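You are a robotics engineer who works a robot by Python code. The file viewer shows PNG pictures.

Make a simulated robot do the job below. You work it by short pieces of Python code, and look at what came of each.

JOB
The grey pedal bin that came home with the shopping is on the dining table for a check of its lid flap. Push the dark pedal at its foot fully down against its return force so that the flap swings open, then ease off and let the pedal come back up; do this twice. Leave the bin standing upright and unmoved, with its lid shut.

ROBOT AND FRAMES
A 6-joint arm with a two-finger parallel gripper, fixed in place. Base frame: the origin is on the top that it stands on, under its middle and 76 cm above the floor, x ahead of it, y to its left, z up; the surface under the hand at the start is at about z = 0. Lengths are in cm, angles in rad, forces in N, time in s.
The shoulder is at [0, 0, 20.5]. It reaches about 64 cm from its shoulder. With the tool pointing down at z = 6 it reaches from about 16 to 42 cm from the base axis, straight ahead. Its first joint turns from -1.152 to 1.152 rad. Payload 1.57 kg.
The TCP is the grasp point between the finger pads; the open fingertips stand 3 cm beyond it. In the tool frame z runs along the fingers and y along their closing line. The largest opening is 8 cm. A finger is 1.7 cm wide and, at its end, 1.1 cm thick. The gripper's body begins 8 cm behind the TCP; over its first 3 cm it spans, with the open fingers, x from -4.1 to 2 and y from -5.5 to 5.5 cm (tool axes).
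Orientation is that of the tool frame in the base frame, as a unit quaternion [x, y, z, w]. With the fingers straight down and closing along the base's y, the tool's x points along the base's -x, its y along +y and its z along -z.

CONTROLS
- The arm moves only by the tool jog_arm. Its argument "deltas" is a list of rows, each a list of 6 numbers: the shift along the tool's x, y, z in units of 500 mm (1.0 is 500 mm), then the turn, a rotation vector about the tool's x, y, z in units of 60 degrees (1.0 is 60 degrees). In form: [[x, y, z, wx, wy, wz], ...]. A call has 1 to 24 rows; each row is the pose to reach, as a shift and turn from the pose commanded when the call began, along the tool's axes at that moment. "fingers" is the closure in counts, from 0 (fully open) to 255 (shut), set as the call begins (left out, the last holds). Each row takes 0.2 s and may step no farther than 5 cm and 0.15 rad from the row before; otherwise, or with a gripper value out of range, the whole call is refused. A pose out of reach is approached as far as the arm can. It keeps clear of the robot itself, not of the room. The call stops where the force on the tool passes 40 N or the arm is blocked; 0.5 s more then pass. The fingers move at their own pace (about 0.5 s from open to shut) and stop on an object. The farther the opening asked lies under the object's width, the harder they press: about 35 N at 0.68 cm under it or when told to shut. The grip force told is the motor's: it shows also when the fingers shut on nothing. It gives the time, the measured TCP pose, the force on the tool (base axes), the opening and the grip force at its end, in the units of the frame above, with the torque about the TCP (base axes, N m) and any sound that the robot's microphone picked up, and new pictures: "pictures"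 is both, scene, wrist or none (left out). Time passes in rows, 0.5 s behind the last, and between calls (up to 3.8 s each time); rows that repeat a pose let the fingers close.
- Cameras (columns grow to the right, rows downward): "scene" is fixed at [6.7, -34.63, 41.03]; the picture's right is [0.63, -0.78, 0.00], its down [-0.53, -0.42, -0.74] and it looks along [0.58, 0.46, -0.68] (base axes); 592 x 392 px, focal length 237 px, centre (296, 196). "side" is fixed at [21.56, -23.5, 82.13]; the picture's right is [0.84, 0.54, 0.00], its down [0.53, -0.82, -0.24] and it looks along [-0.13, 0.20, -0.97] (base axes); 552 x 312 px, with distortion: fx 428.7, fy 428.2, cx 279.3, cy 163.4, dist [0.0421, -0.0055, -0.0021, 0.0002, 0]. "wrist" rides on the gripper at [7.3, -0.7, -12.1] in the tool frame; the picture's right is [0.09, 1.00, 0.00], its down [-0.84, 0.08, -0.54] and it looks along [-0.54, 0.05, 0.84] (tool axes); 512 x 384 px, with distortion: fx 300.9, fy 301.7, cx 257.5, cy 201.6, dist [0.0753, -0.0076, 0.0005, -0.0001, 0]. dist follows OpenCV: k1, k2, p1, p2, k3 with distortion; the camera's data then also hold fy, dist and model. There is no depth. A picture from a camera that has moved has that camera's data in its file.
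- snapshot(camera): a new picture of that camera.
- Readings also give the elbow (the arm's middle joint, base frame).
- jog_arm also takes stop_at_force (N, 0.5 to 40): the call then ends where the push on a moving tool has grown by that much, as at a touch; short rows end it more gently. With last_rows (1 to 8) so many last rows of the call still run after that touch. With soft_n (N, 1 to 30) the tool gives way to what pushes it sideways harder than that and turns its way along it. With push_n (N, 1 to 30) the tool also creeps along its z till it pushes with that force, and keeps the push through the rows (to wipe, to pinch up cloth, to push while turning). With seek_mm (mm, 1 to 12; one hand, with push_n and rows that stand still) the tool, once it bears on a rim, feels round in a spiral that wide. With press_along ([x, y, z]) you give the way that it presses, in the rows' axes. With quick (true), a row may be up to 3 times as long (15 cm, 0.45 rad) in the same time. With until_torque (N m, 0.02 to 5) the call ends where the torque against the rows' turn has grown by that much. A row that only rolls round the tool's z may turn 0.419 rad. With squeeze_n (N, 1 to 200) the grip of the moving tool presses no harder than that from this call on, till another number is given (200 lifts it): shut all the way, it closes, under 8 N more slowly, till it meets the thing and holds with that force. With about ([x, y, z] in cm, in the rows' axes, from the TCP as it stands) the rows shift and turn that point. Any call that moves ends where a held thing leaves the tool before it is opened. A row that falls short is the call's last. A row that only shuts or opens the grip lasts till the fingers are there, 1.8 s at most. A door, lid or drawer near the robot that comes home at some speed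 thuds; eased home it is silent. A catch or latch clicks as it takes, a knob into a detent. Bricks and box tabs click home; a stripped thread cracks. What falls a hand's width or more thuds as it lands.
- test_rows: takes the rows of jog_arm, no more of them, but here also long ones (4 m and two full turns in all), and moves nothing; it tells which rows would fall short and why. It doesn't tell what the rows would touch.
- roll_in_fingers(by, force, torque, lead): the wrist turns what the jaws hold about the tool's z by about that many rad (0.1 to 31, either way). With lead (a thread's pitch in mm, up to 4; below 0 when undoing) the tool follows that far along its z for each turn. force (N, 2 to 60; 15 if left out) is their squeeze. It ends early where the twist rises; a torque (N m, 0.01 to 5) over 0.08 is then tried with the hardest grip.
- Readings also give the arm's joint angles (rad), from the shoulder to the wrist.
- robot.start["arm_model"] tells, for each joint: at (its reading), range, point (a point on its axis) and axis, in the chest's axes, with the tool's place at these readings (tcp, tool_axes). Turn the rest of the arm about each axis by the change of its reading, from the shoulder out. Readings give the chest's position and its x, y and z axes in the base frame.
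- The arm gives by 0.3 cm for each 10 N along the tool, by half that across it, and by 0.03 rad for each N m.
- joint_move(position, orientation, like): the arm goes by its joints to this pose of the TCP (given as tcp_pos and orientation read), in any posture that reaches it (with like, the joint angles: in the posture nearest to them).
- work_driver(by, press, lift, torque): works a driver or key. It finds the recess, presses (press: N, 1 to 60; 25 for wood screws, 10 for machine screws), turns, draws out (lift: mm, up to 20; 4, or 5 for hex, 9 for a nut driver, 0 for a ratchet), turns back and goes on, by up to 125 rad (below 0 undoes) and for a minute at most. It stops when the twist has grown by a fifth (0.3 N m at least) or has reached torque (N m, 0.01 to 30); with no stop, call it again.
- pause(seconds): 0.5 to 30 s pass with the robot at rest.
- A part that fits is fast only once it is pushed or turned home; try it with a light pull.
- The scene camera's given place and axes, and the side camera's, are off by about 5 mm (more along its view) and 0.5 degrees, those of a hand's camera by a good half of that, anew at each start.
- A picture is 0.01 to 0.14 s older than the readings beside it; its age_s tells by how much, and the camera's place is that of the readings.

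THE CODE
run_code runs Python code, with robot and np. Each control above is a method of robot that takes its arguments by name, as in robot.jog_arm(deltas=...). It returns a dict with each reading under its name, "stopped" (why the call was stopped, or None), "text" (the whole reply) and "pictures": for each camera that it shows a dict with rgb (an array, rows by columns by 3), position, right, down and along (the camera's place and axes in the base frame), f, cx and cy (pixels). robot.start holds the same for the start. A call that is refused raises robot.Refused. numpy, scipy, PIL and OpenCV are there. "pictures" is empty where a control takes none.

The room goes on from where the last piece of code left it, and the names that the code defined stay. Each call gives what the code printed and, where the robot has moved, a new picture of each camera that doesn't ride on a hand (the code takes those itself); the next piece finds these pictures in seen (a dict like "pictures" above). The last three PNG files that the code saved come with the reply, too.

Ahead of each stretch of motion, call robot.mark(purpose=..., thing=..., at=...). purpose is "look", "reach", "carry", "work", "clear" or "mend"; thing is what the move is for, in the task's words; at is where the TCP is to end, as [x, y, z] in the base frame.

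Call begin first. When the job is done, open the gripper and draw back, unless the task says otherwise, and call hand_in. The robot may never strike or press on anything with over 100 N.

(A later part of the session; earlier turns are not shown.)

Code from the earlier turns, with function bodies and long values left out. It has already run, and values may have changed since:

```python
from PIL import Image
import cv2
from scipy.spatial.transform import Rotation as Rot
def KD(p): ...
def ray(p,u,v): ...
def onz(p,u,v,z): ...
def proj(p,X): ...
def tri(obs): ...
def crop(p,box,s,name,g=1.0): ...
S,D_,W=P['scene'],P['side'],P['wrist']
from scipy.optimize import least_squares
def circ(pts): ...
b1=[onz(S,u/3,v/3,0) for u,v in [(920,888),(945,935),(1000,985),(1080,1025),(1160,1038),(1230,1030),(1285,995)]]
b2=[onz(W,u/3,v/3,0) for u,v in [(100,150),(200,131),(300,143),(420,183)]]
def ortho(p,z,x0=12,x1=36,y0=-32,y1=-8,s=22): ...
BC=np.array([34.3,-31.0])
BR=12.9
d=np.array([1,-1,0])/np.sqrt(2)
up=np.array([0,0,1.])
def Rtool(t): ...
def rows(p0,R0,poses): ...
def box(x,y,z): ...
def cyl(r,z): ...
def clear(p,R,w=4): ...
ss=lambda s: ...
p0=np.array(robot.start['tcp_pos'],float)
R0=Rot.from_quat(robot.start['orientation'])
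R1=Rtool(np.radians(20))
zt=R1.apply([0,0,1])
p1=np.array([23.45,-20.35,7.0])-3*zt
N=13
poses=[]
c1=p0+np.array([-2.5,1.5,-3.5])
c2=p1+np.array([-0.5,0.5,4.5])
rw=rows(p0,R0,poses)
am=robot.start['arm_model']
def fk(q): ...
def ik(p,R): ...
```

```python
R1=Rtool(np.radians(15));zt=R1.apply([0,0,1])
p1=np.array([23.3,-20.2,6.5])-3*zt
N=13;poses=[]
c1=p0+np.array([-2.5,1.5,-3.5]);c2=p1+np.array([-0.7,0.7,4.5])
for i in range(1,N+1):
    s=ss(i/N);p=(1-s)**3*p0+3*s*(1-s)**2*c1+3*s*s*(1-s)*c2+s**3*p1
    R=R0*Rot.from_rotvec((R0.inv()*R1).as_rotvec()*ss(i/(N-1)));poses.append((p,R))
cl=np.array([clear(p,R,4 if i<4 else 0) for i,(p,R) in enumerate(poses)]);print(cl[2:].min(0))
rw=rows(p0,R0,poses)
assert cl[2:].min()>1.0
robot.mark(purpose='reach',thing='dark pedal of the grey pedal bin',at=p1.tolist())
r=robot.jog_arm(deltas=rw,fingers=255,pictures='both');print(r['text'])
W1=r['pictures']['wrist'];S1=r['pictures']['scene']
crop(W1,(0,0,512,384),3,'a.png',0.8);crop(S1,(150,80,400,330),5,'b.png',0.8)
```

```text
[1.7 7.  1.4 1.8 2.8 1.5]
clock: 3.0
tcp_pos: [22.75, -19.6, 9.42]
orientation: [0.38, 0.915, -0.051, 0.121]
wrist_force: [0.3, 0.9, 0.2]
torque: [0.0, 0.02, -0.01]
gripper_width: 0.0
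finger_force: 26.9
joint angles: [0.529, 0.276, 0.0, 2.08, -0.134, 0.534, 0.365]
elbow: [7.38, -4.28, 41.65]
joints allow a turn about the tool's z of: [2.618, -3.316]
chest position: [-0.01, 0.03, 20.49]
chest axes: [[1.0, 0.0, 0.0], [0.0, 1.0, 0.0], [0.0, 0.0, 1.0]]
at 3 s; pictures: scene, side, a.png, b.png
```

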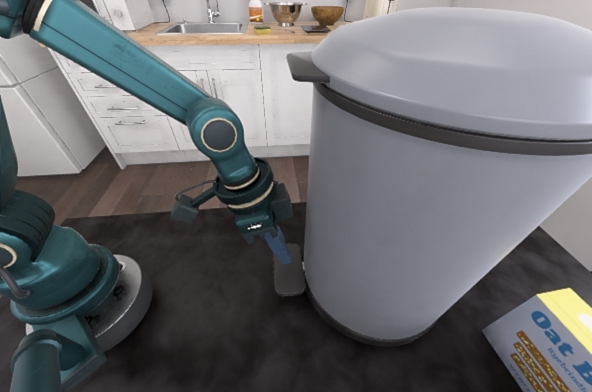

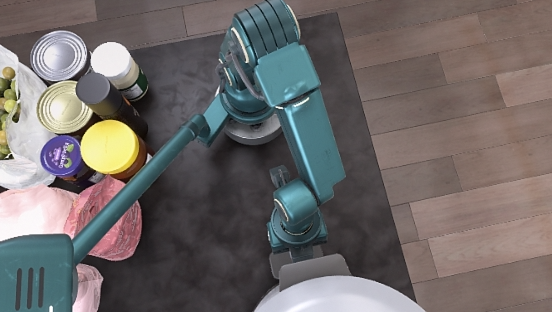

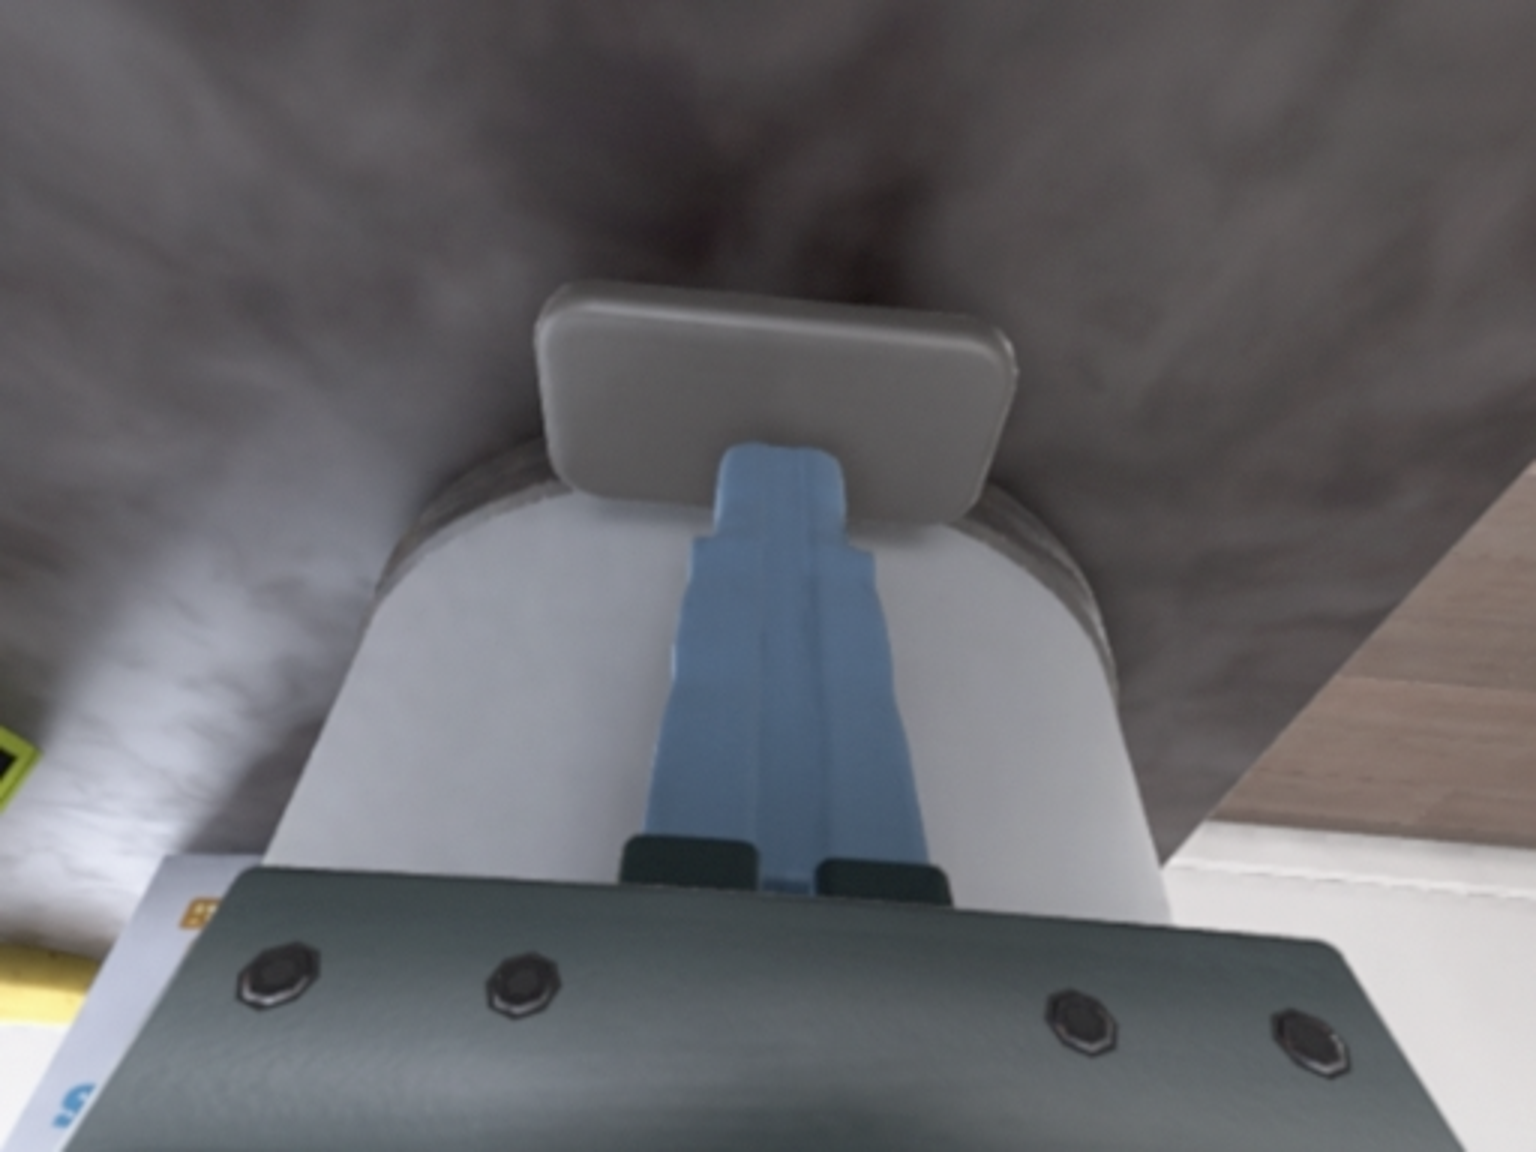

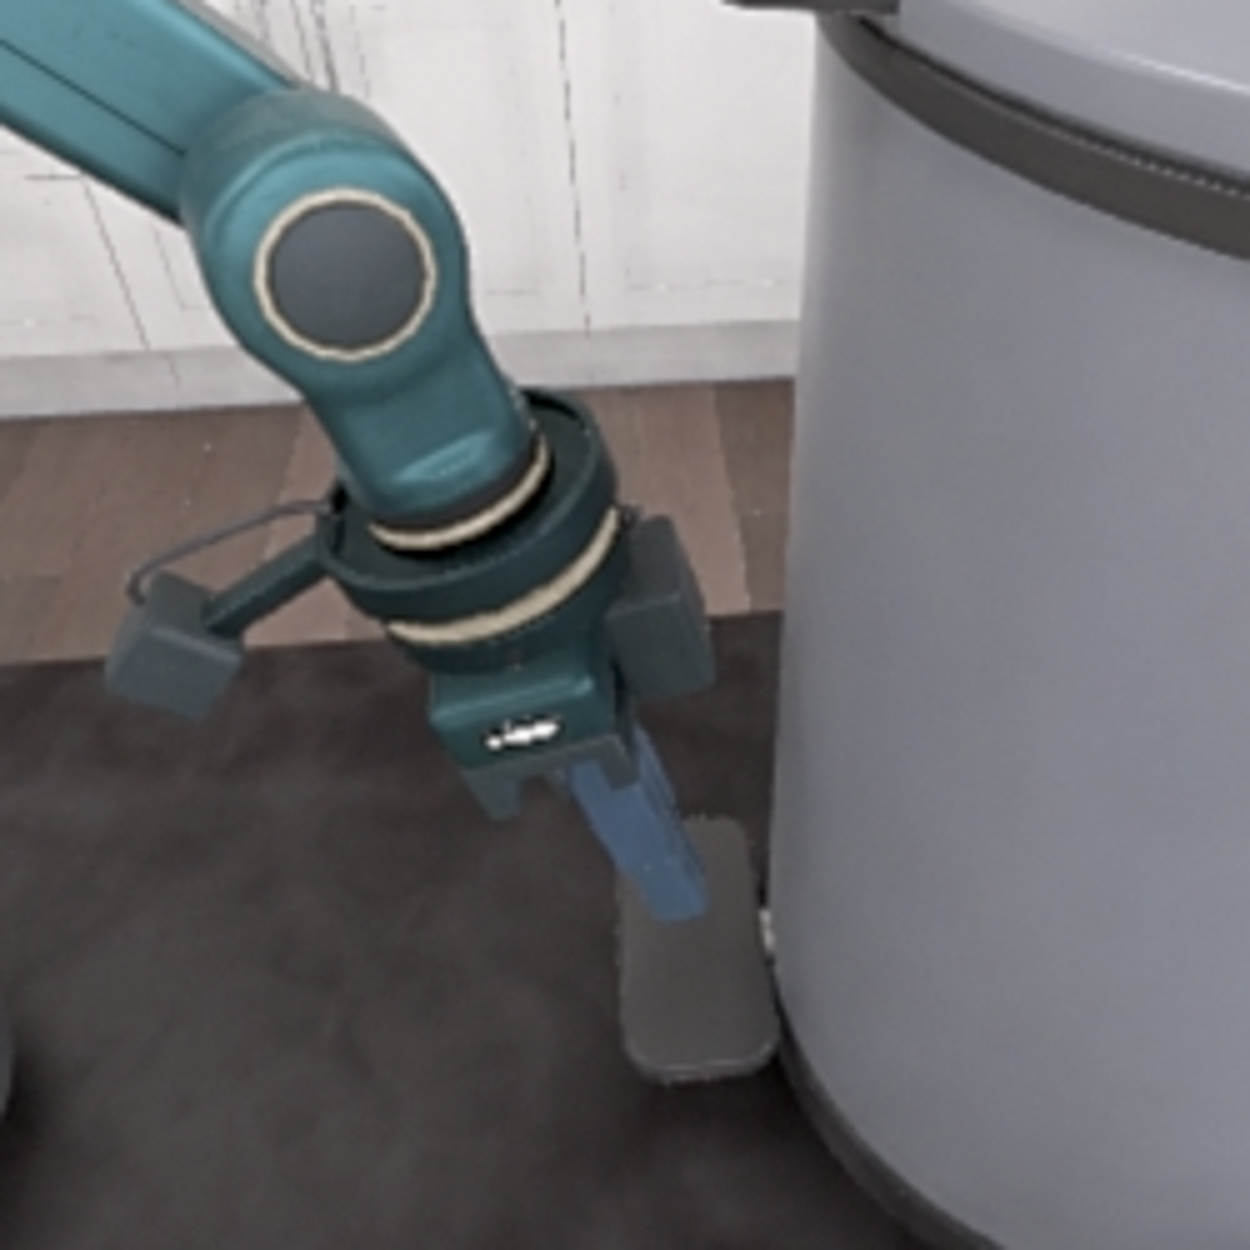

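```python
e=np.cross(up,d)
def ortho2(p,z,s=36,c=np.array([23.3,-20.2,0])):
    A,B=np.meshgrid(np.linspace(-7,7,14*s,endpoint=False),np.linspace(-5,5,10*s,endpoint=False))
    X=c+A.reshape(-1,1)*e+B.reshape(-1,1)*d+z*up
    uv=proj(p,X).reshape(A.shape+(2,)).astype(np.float32)
    a=cv2.remap((255*(p['rgb']/255.)**0.7).astype(np.uint8),uv[...,0]-.5,uv[...,1]-.5,cv2.INTER_CUBIC)
    a[::s]=(0,150,0);a[:,::s]=(0,150,0);a[5*s]=(255,0,0);a[:,7*s]=(255,0,0);return a
Image.fromarray(np.vstack([np.hstack([ortho2(p,z) for p in (W,W1,S)]) for z in (3.5,4.2,4.9)])).save('a.png')
```

```text
at 3 s; pictures: a.png
```

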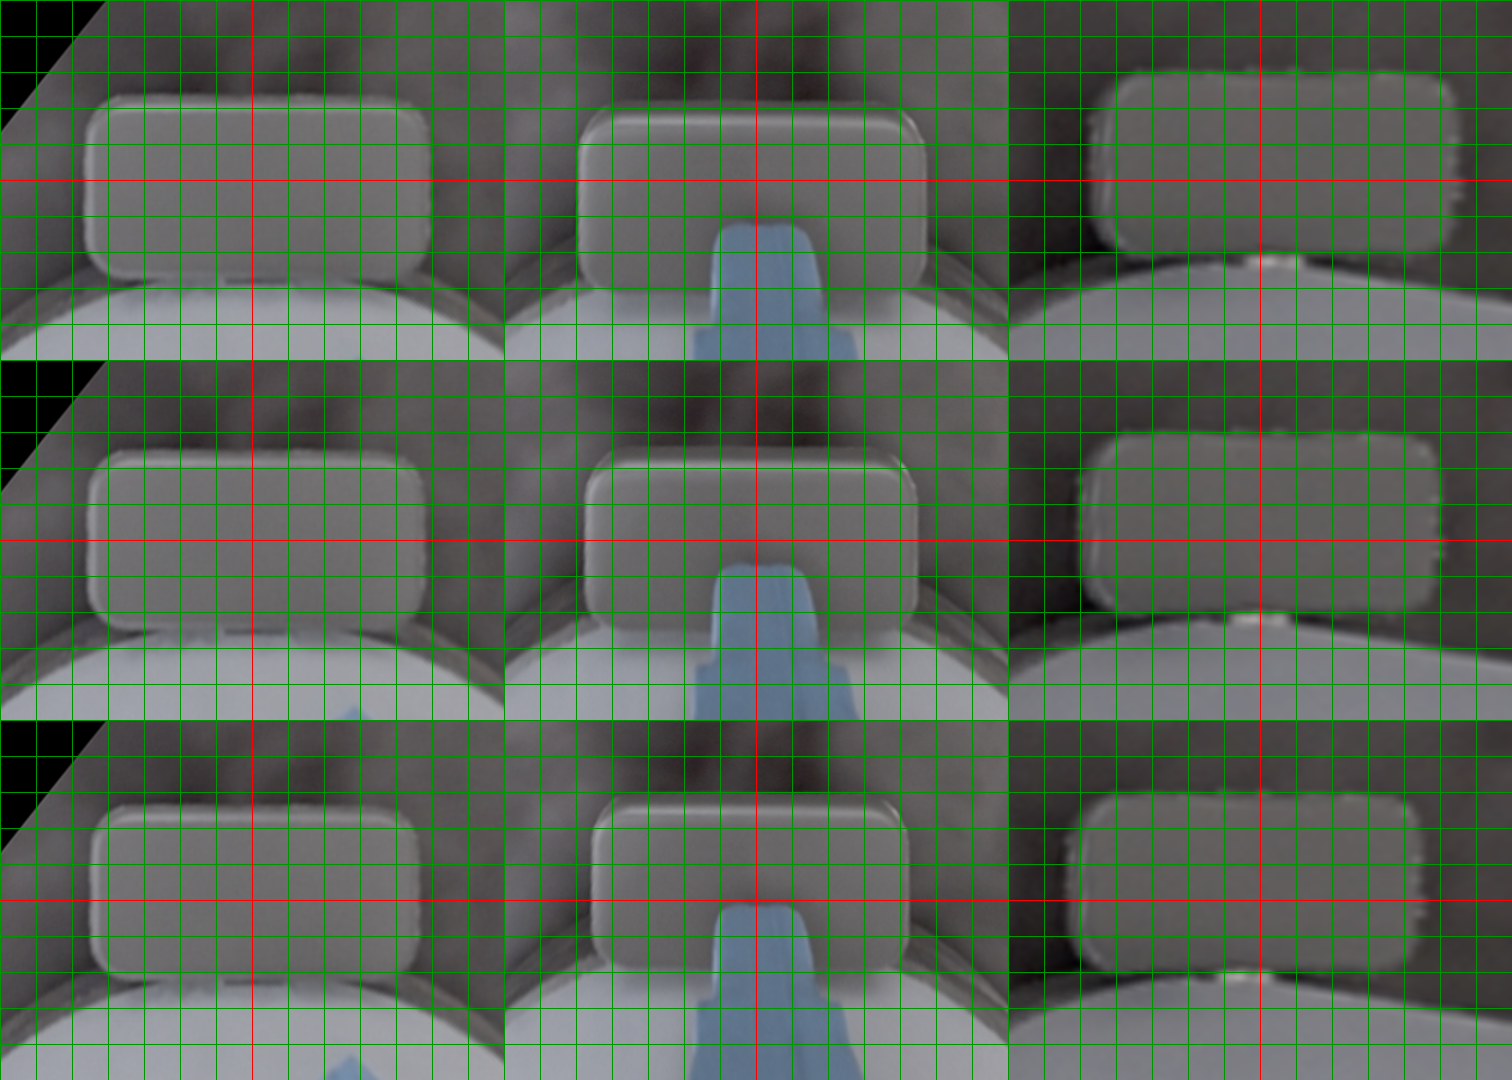

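```python
def shift(offs): return [list(map(float,np.r_[R1.inv().apply(o)/50,0,0,0])) for o in offs]
zs=[0.4,0.9,1.4,1.8,2.1,2.4,2.7,3.0,3.3,3.6,3.9]
offs=[-z*up+d*0.2*min(z/1.8,1) for z in zs]
robot.mark(purpose='work',thing='dark pedal of the grey pedal bin',at=(p1+0.2*d-5*up).tolist())
r=robot.jog_arm(deltas=shift(offs),stop_at_force=25,pictures='both');print(r['text'],r['stopped'])
crop(r['pictures']['wrist'],(0,0,512,384),2,'a.png',0.8);crop(r['pictures']['scene'],(0,0,592,392),2,'b.png',0.8)
```

```text
clock: 5.8
tcp_pos: [22.9, -19.8, 6.02]
orientation: [0.38, 0.915, -0.052, 0.122]
wrist_force: [-1.8, 0.1, 11.0]
torque: [0.04, 0.05, 0.02]
gripper_width: 0.0
finger_force: 27.3
joint angles: [0.532, 0.386, 0.0, 2.15, -0.199, 0.354, 0.431]
elbow: [9.14, -5.31, 40.63]
joints allow a turn about the tool's z of: [2.618, -3.491]
chest position: [-0.01, 0.03, 20.49]
chest axes: [[1.0, 0.0, 0.0001], [0.0, 1.0, -0.0001], [-0.0001, 0.0001, 1.0]] None
at 6 s; pictures: scene, side, a.png, b.png
```

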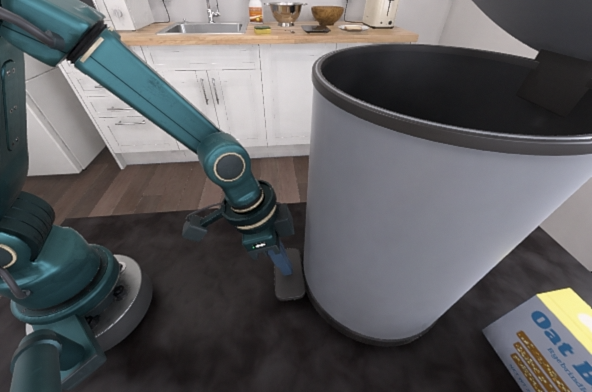

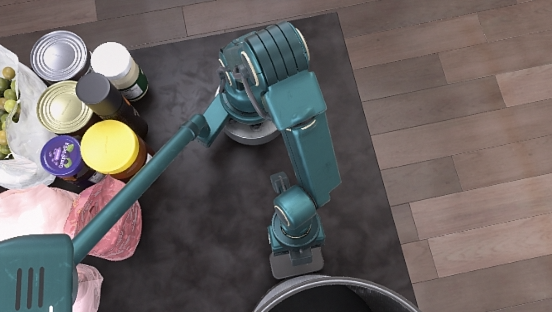

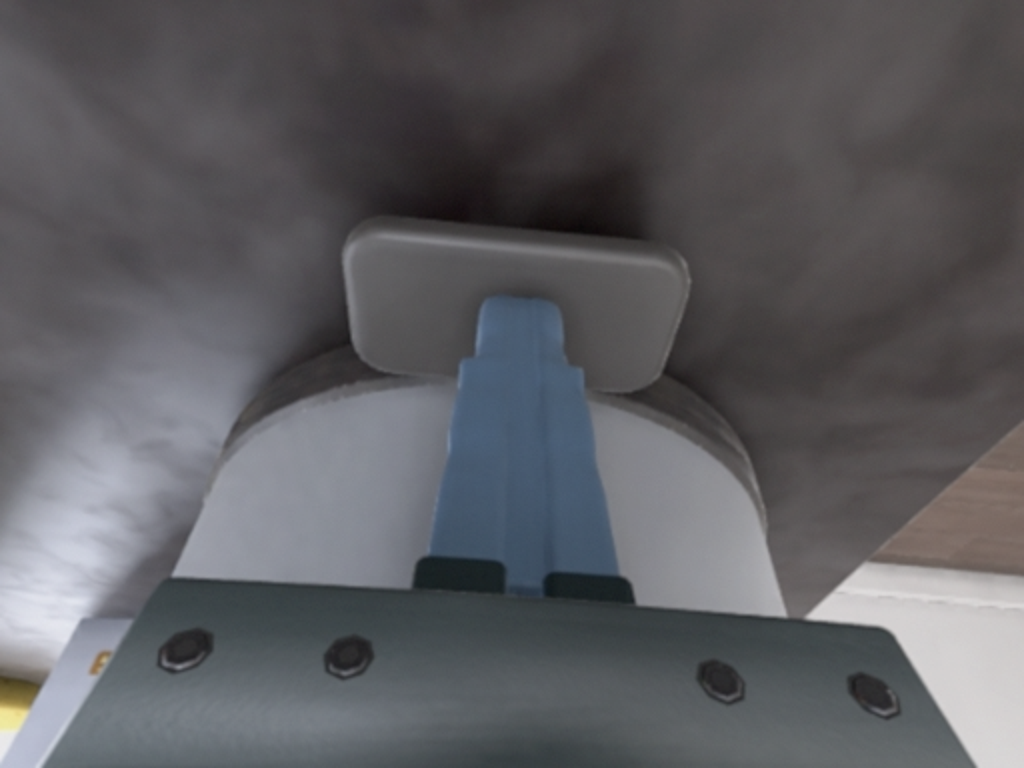

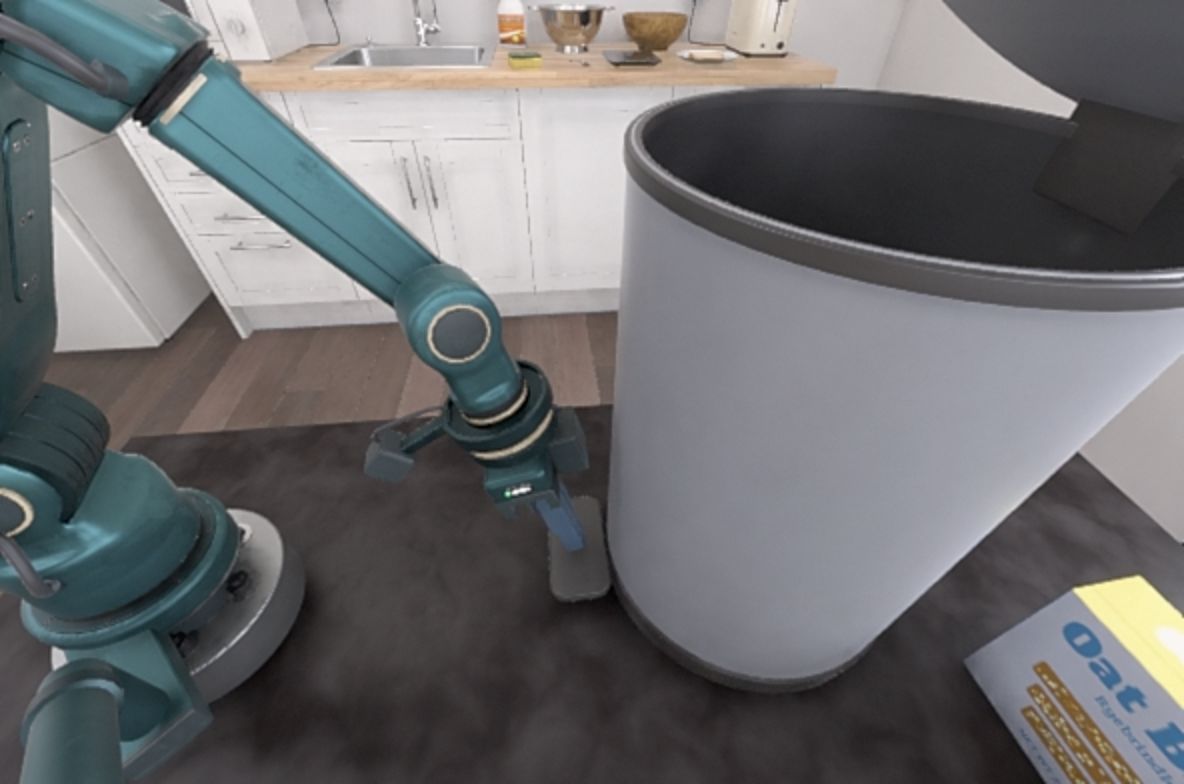

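```python
offs=[-0.15*i*up for i in range(1,17)]
r=robot.jog_arm(deltas=shift(offs),stop_at_force=11,pictures='both');print(r['text'],r['stopped'])
Sd1=r['pictures']['scene'];Wd1=r['pictures']['wrist']
crop(Wd1,(0,0,512,384),2,'a.png',0.8);crop(Sd1,(0,0,592,392),2,'b.png',0.8)
```

```text
clock: 8.9
tcp_pos: [22.79, -19.83, 4.64]
orientation: [0.38, 0.915, -0.054, 0.124]
wrist_force: [0.4, -1.6, 2.7]
torque: [0.01, -0.05, 0.01]
gripper_width: 0.0
finger_force: 26.7
joint angles: [0.534, 0.422, 0.0, 2.187, -0.26, 0.276, 0.496]
elbow: [9.85, -5.65, 40.13]
joints allow a turn about the tool's z of: [2.618, -3.491]
chest position: [-0.01, 0.03, 20.49]
chest axes: [[1.0, 0.0, 0.0], [0.0, 1.0, 0.0], [0.0, 0.0, 1.0]]
heard: click
stopped in row 12: the force on the tool changed by as much as was asked; the commanded pose now lies on the row's line, as far along as the tool got stopped in row 12: the force on the tool changed by as much as was asked; the commanded pose now lies on the row's line, as far along as the tool got
at 9 s; pictures: scene, side, a.png, b.png
```

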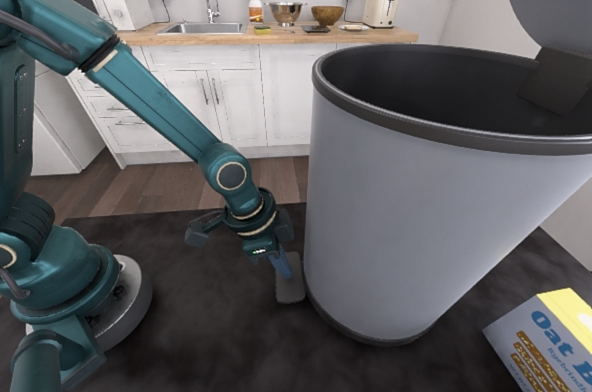

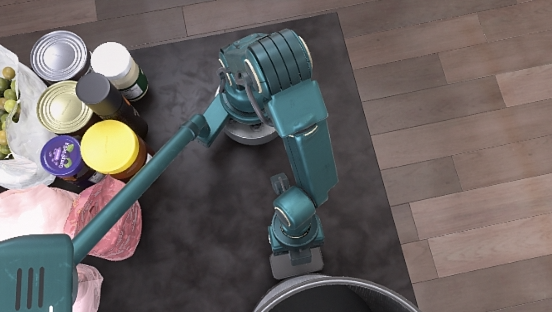

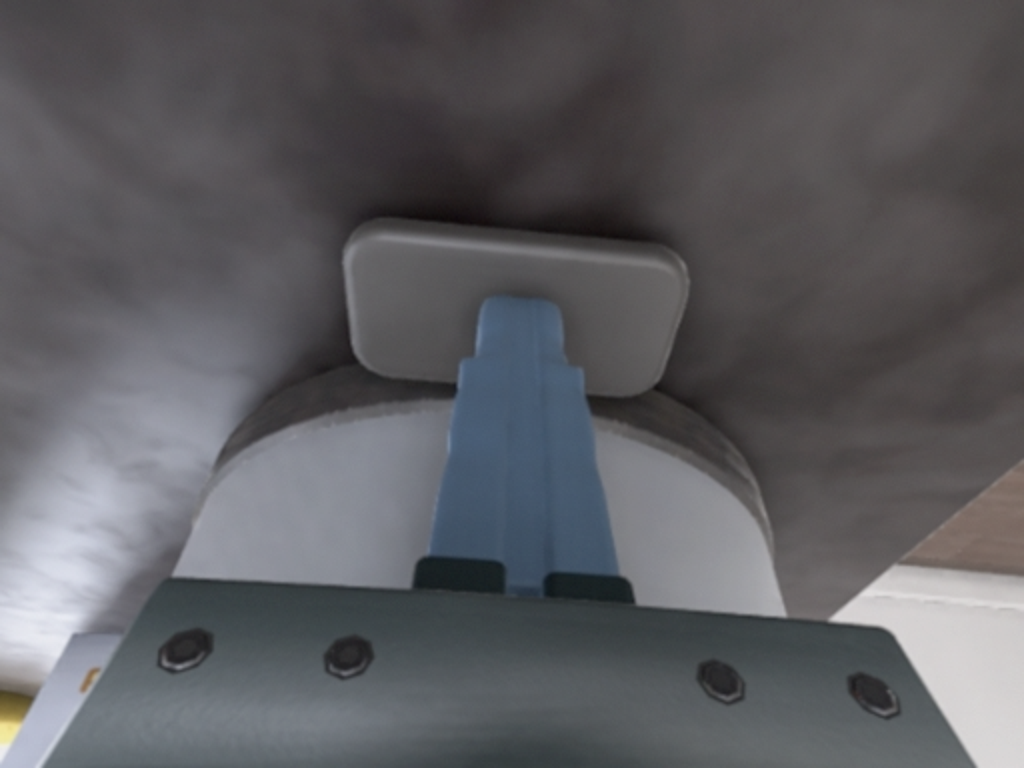

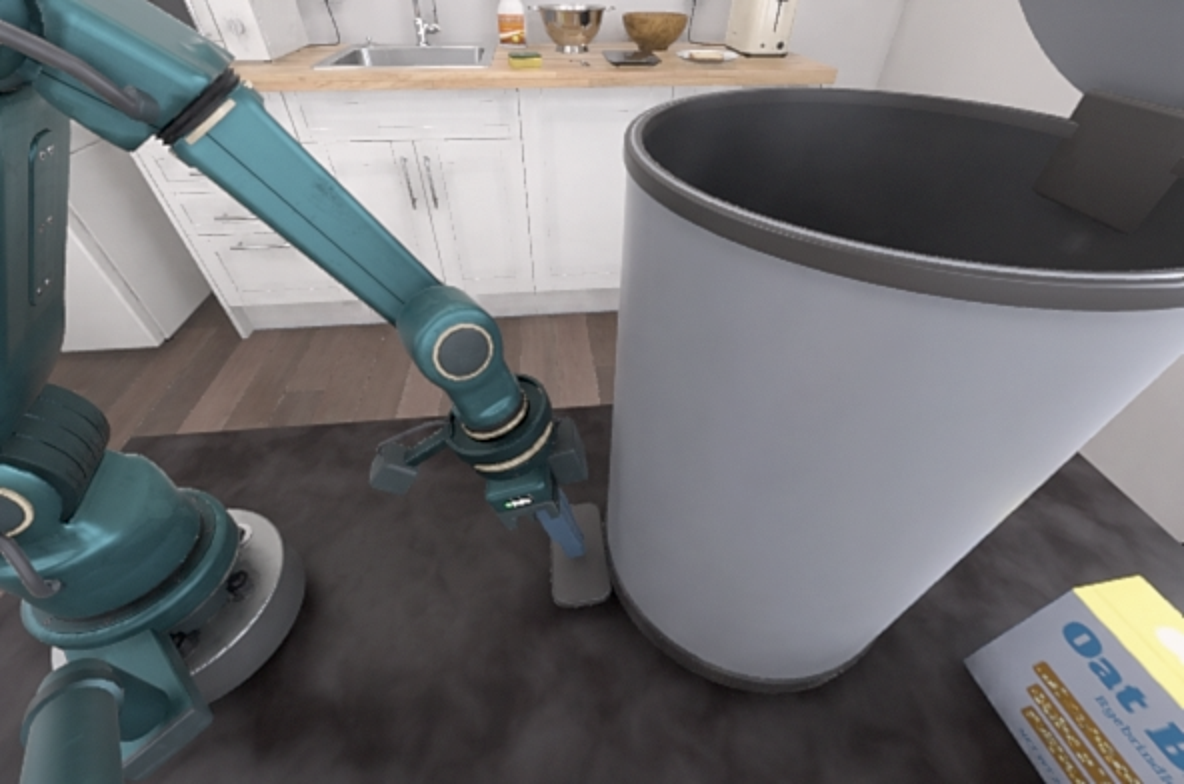

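```python
r=robot.jog_arm(deltas=shift([-0.15*up,-0.3*up,-0.45*up]),pictures='both');print(r['text'],r['stopped'])
Sd2=r['pictures']['scene'];Wd2=r['pictures']['wrist']
crop(Wd2,(0,0,512,384),2,'a.png',0.8);crop(Sd2,(0,0,592,392),2,'b.png',0.8)
```

```text
clock: 9.8
tcp_pos: [22.79, -19.83, 4.59]
orientation: [0.38, 0.916, -0.051, 0.122]
wrist_force: [-2.1, -0.6, 12.2]
torque: [-0.02, 0.06, -0.03]
gripper_width: 0.0
finger_force: 27.0
joint angles: [0.534, 0.428, 0.0, 2.176, -0.241, 0.288, 0.476]
elbow: [9.82, -5.69, 40.06]
joints allow a turn about the tool's z of: [2.443, -3.491]
chest position: [-0.01, 0.03, 20.49]
chest axes: [[1.0, 0.0, 0.0001], [0.0, 1.0, -0.0001], [-0.0001, 0.0001, 1.0]] None
at 10 s; pictures: scene, side, a.png, b.png
```

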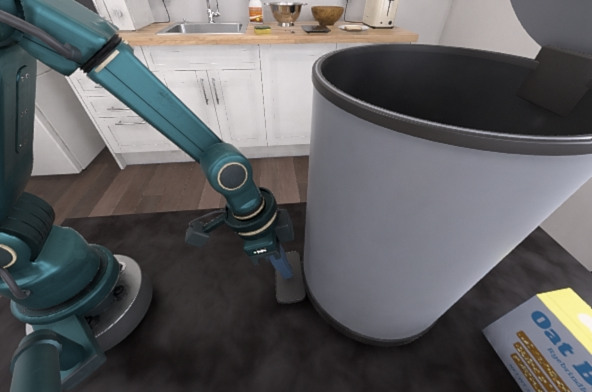

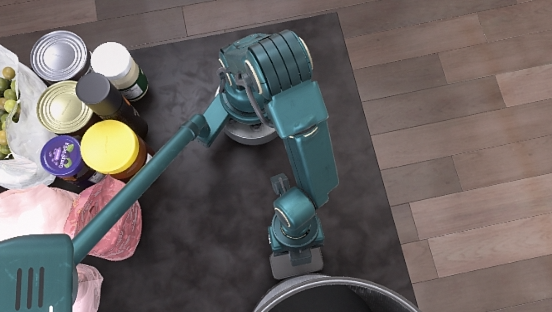

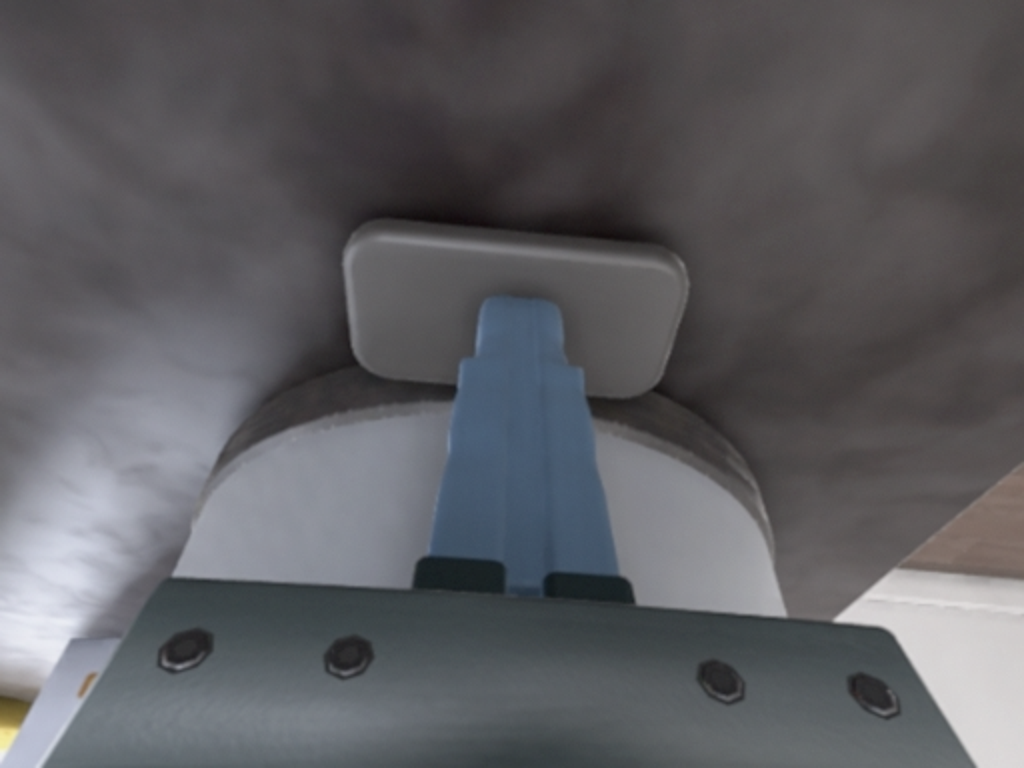

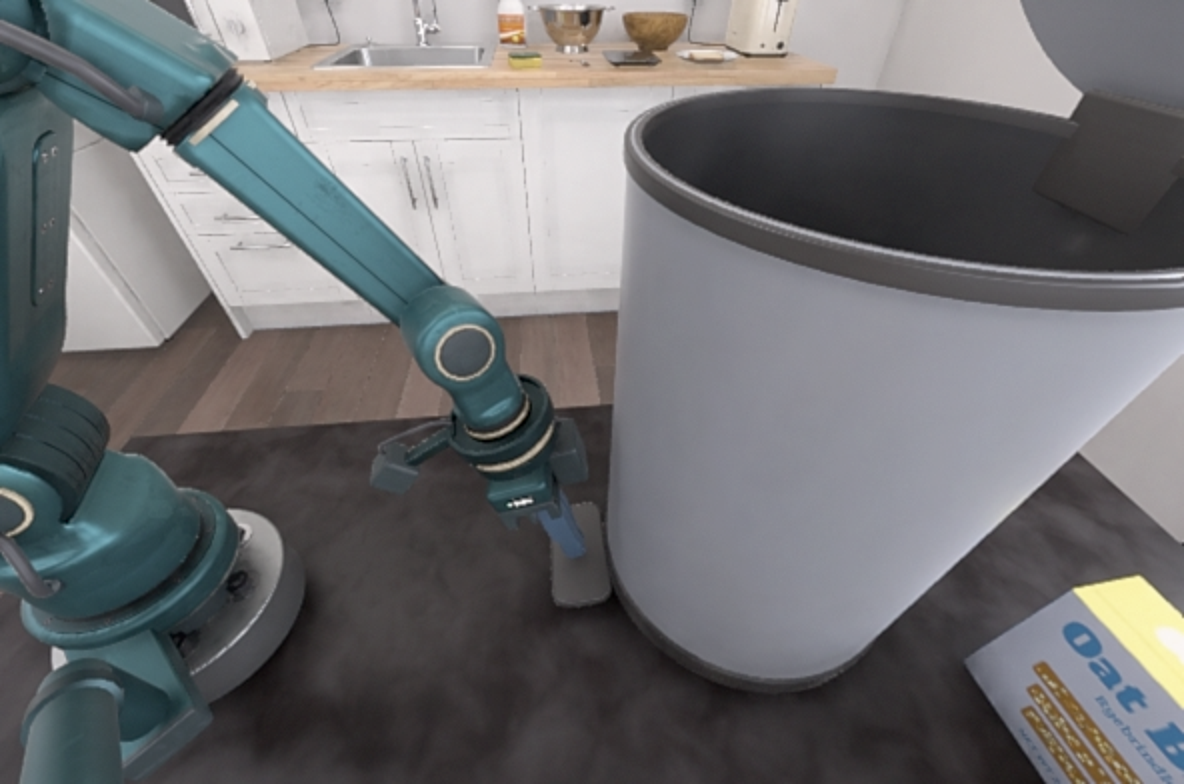

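```python
zs=[0.3,0.7,1.1,1.5,1.9,2.25,2.55,2.8,3.0,3.2,3.4,3.65,3.9,4.0]
robot.mark(purpose='work',thing='dark pedal of the grey pedal bin',at=[22.89,-19.79,8.1])
r=robot.jog_arm(deltas=shift([z*up for z in zs]),pictures='both');print(r['text'],r['stopped'])
Su1=r['pictures']['scene'];Wu1=r['pictures']['wrist']
crop(Wu1,(0,0,512,384),2,'a.png',0.8);crop(Su1,(0,0,592,392),2,'b.png',0.8)
```

```text
clock: 12.8
tcp_pos: [22.83, -19.73, 8.1]
orientation: [0.38, 0.916, -0.051, 0.121]
wrist_force: [-0.5, -0.1, -0.2]
torque: [-0.03, 0.02, -0.03]
gripper_width: 0.0
finger_force: 27.3
joint angles: [0.532, 0.316, 0.0, 2.105, -0.15, 0.469, 0.379]
elbow: [7.98, -4.65, 41.09]
joints allow a turn about the tool's z of: [2.618, -3.316]
chest position: [-0.01, 0.03, 20.49]
chest axes: [[1.0, 0.0, 0.0], [0.0, 1.0, 0.0], [0.0, 0.0, 1.0]]
heard: thud None
at 13 s; pictures: scene, side, a.png, b.png
```

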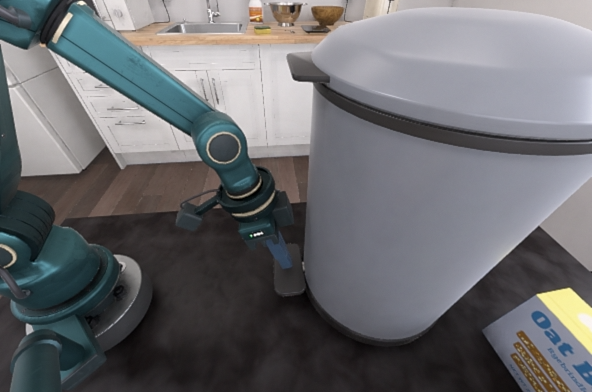

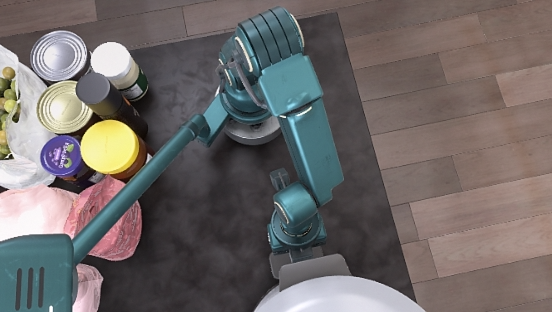

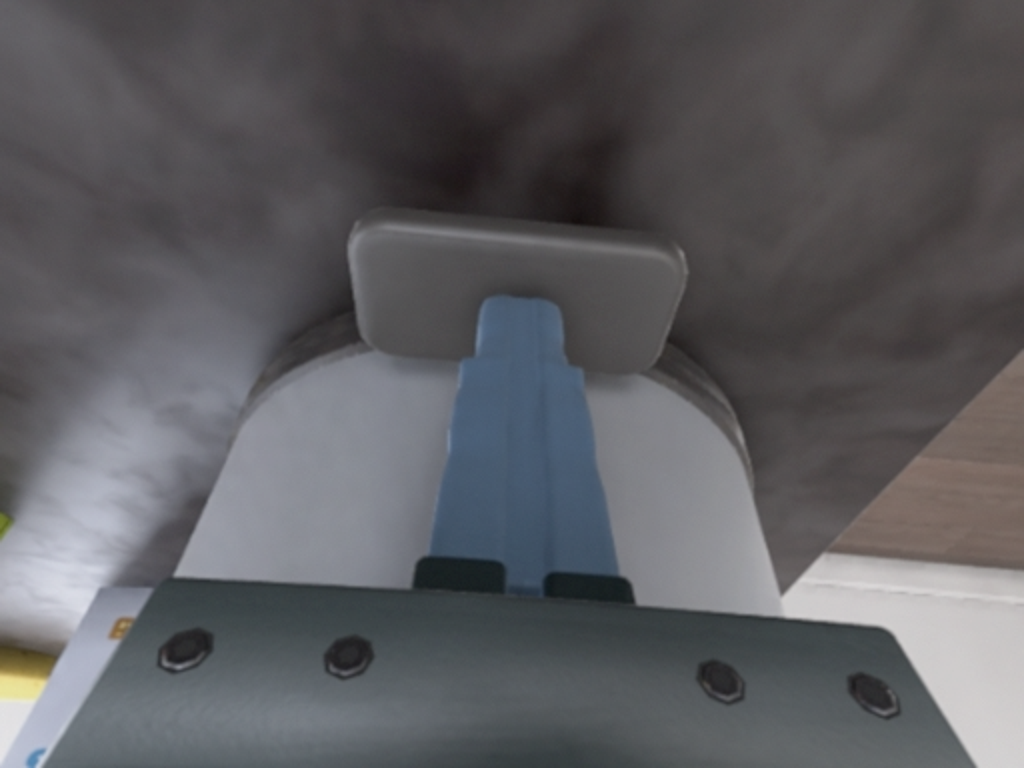

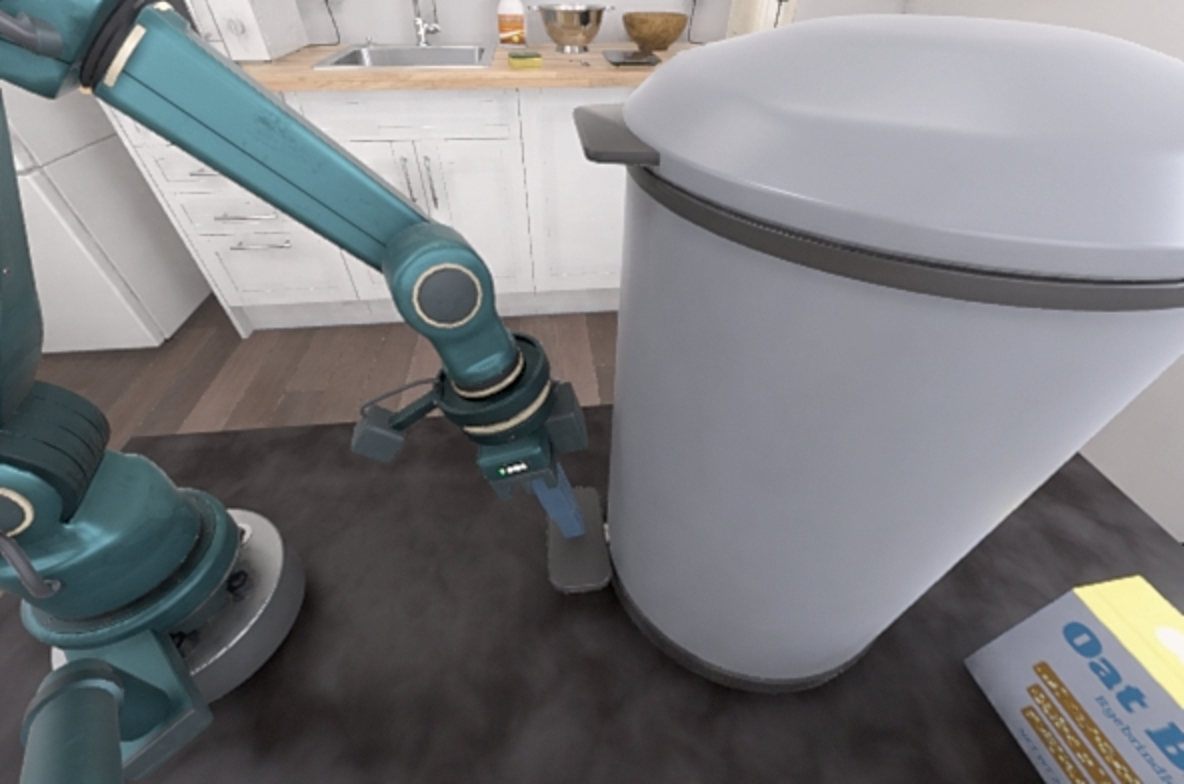

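```python
zs=[0.3,0.65,1.0,1.4,1.8,2.2,2.6,3.0,3.35,3.65,3.9,4.1,4.25,4.35]
robot.mark(purpose='work',thing='dark pedal of the grey pedal bin',at=[22.85,-19.8,4.55])
r=robot.jog_arm(deltas=shift([-z*up for z in zs]),stop_at_force=30,pictures='both');print(r['text'],r['stopped'])
Sd3=r['pictures']['scene'];Wd3=r['pictures']['wrist']
crop(Wd3,(0,0,512,384),2,'a.png',0.8);crop(Sd3,(0,0,592,392),2,'b.png',0.8)
```

```text
clock: 15.8
tcp_pos: [22.9, -19.86, 4.58]
orientation: [0.379, 0.915, -0.054, 0.125]
wrist_force: [-3.4, -1.7, 23.4]
torque: [-0.09, 0.13, -0.06]
gripper_width: 0.0
finger_force: 27.4
joint angles: [0.534, 0.426, 0.0, 2.185, -0.26, 0.276, 0.494]
elbow: [9.99, -6.25, 39.92]
joints allow a turn about the tool's z of: [2.443, -3.491]
chest position: [-0.01, 0.03, 20.49]
chest axes: [[1.0, 0.0, 0.0001], [0.0, 1.0, -0.0001], [-0.0001, 0.0001, 1.0]]
heard: click None
at 16 s; pictures: scene, side, a.png, b.png
```

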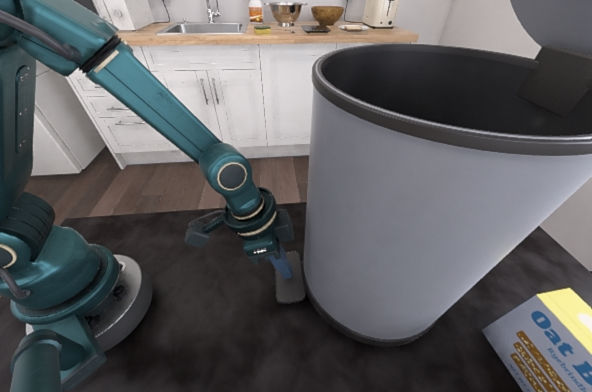

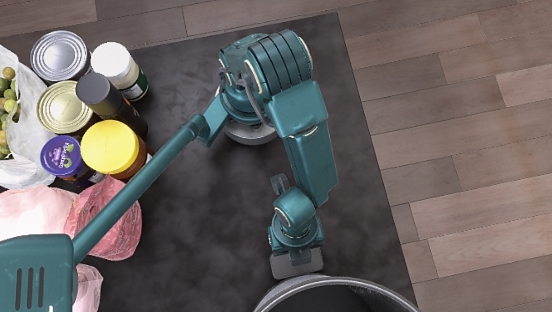

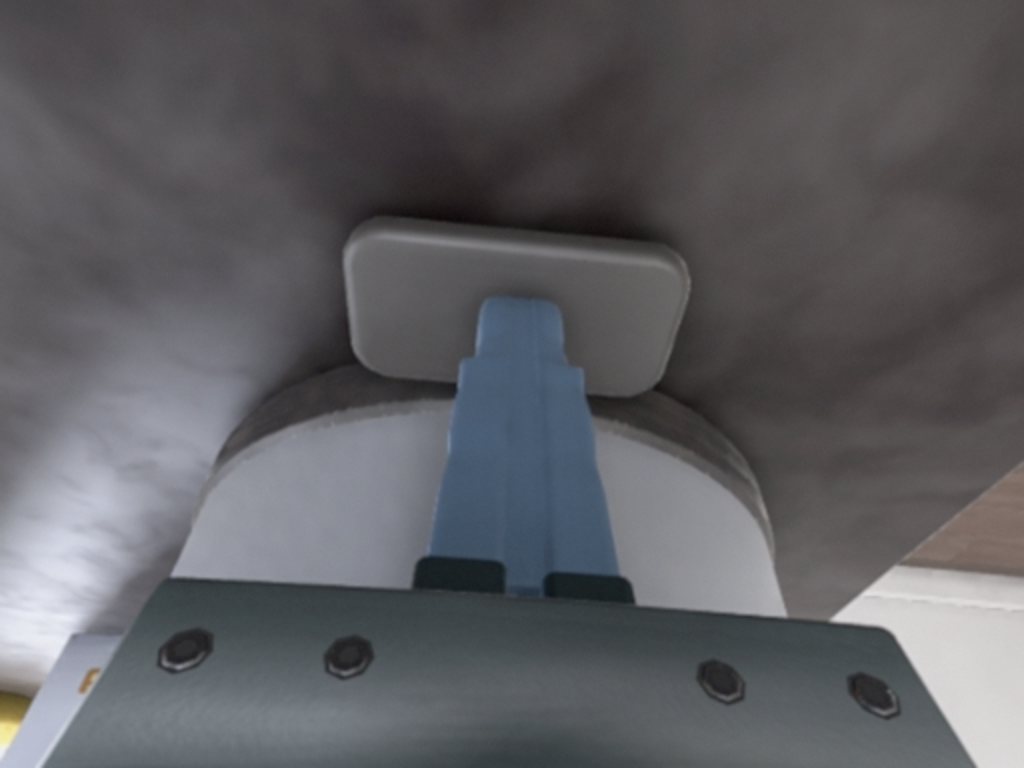

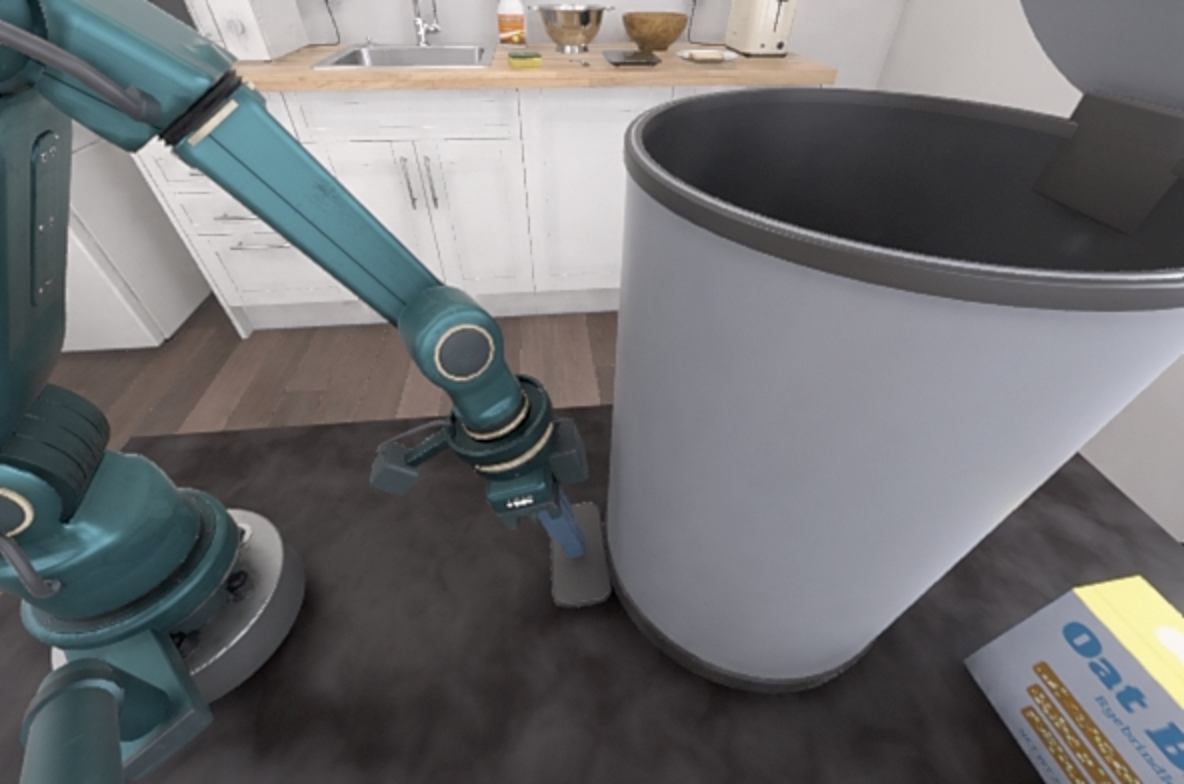

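```python
zs=[0.35,0.8,1.25,1.65,2.0,2.3,2.52,2.68,2.8,2.89,2.97,3.04,3.11,3.18,3.25,3.32,3.39,3.46,3.54,3.63,3.75,3.92,4.15,4.4]
robot.mark(purpose='work',thing='dark pedal of the grey pedal bin',at=[22.85,-19.75,8.15])
r=robot.jog_arm(deltas=shift([z*up for z in zs]));print(r['text'],r['stopped'])
pc=np.array(r['tcp_pos']);o=9*up-5*d
rw=shift([o*ss(i/8) for i in range(1,9)])
t=robot.test_rows(deltas=rw)['text'];print(t,clear(pc+o,R1))
if r['stopped'] is None and 'every row' in t:
    robot.mark(purpose='clear',thing='grey pedal bin',at=(pc+o).tolist())
    r=robot.jog_arm(deltas=rw,fingers=0,pictures='both');print(r['text'],r['stopped'])
    Se=r['pictures']['scene']
    crop(r['pictures']['wrist'],(0,0,512,384),2,'a.png',0.8)
    Image.fromarray(((Se['rgb'].astype(int)+S['rgb'])//2).astype(np.uint8)).resize((1776,1176),Image.BICUBIC).save('b.png')
```

```text
clock: 21.1
tcp_pos: [22.72, -19.6, 8.16]
orientation: [0.38, 0.915, -0.052, 0.121]
wrist_force: [0.4, -0.7, 0.2]
torque: [0.01, -0.01, -0.02]
gripper_width: 0.0
finger_force: 27.1
joint angles: [0.532, 0.311, 0.0, 2.103, -0.148, 0.476, 0.379]
elbow: [7.73, -4.54, 41.64]
joints allow a turn about the tool's z of: [2.618, -3.316]
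chest position: [-0.01, 0.03, 20.49]
chest axes: [[1.0, 0.0, 0.0], [0.0, 1.0, 0.0], [0.0, 0.0, 1.0]]
heard: thud None
every row is in reach [6.8, 11.9, 6.5, 6.7, 7.9, 6.8]
clock: 23.0
tcp_pos: [19.25, -16.14, 17.05]
orientation: [0.38, 0.915, -0.052, 0.122]
wrist_force: [0.1, -0.2, 0.3]
torque: [-0.02, -0.01, 0.0]
gripper_width: 7.96
finger_force: 0.1
joint angles: [0.463, -0.084, 0.0, 2.084, -0.11, 0.894, 0.382]
elbow: [0.45, -0.59, 43.26]
joints allow a turn about the tool's z of: [2.618, -3.316]
chest position: [-0.01, 0.03, 20.49]
chest axes: [[1.0, 0.0, 0.0], [0.0, 1.0, 0.0], [0.0, 0.0, 1.0]] None
at 23 s; pictures: scene, side, a.png, b.png
```

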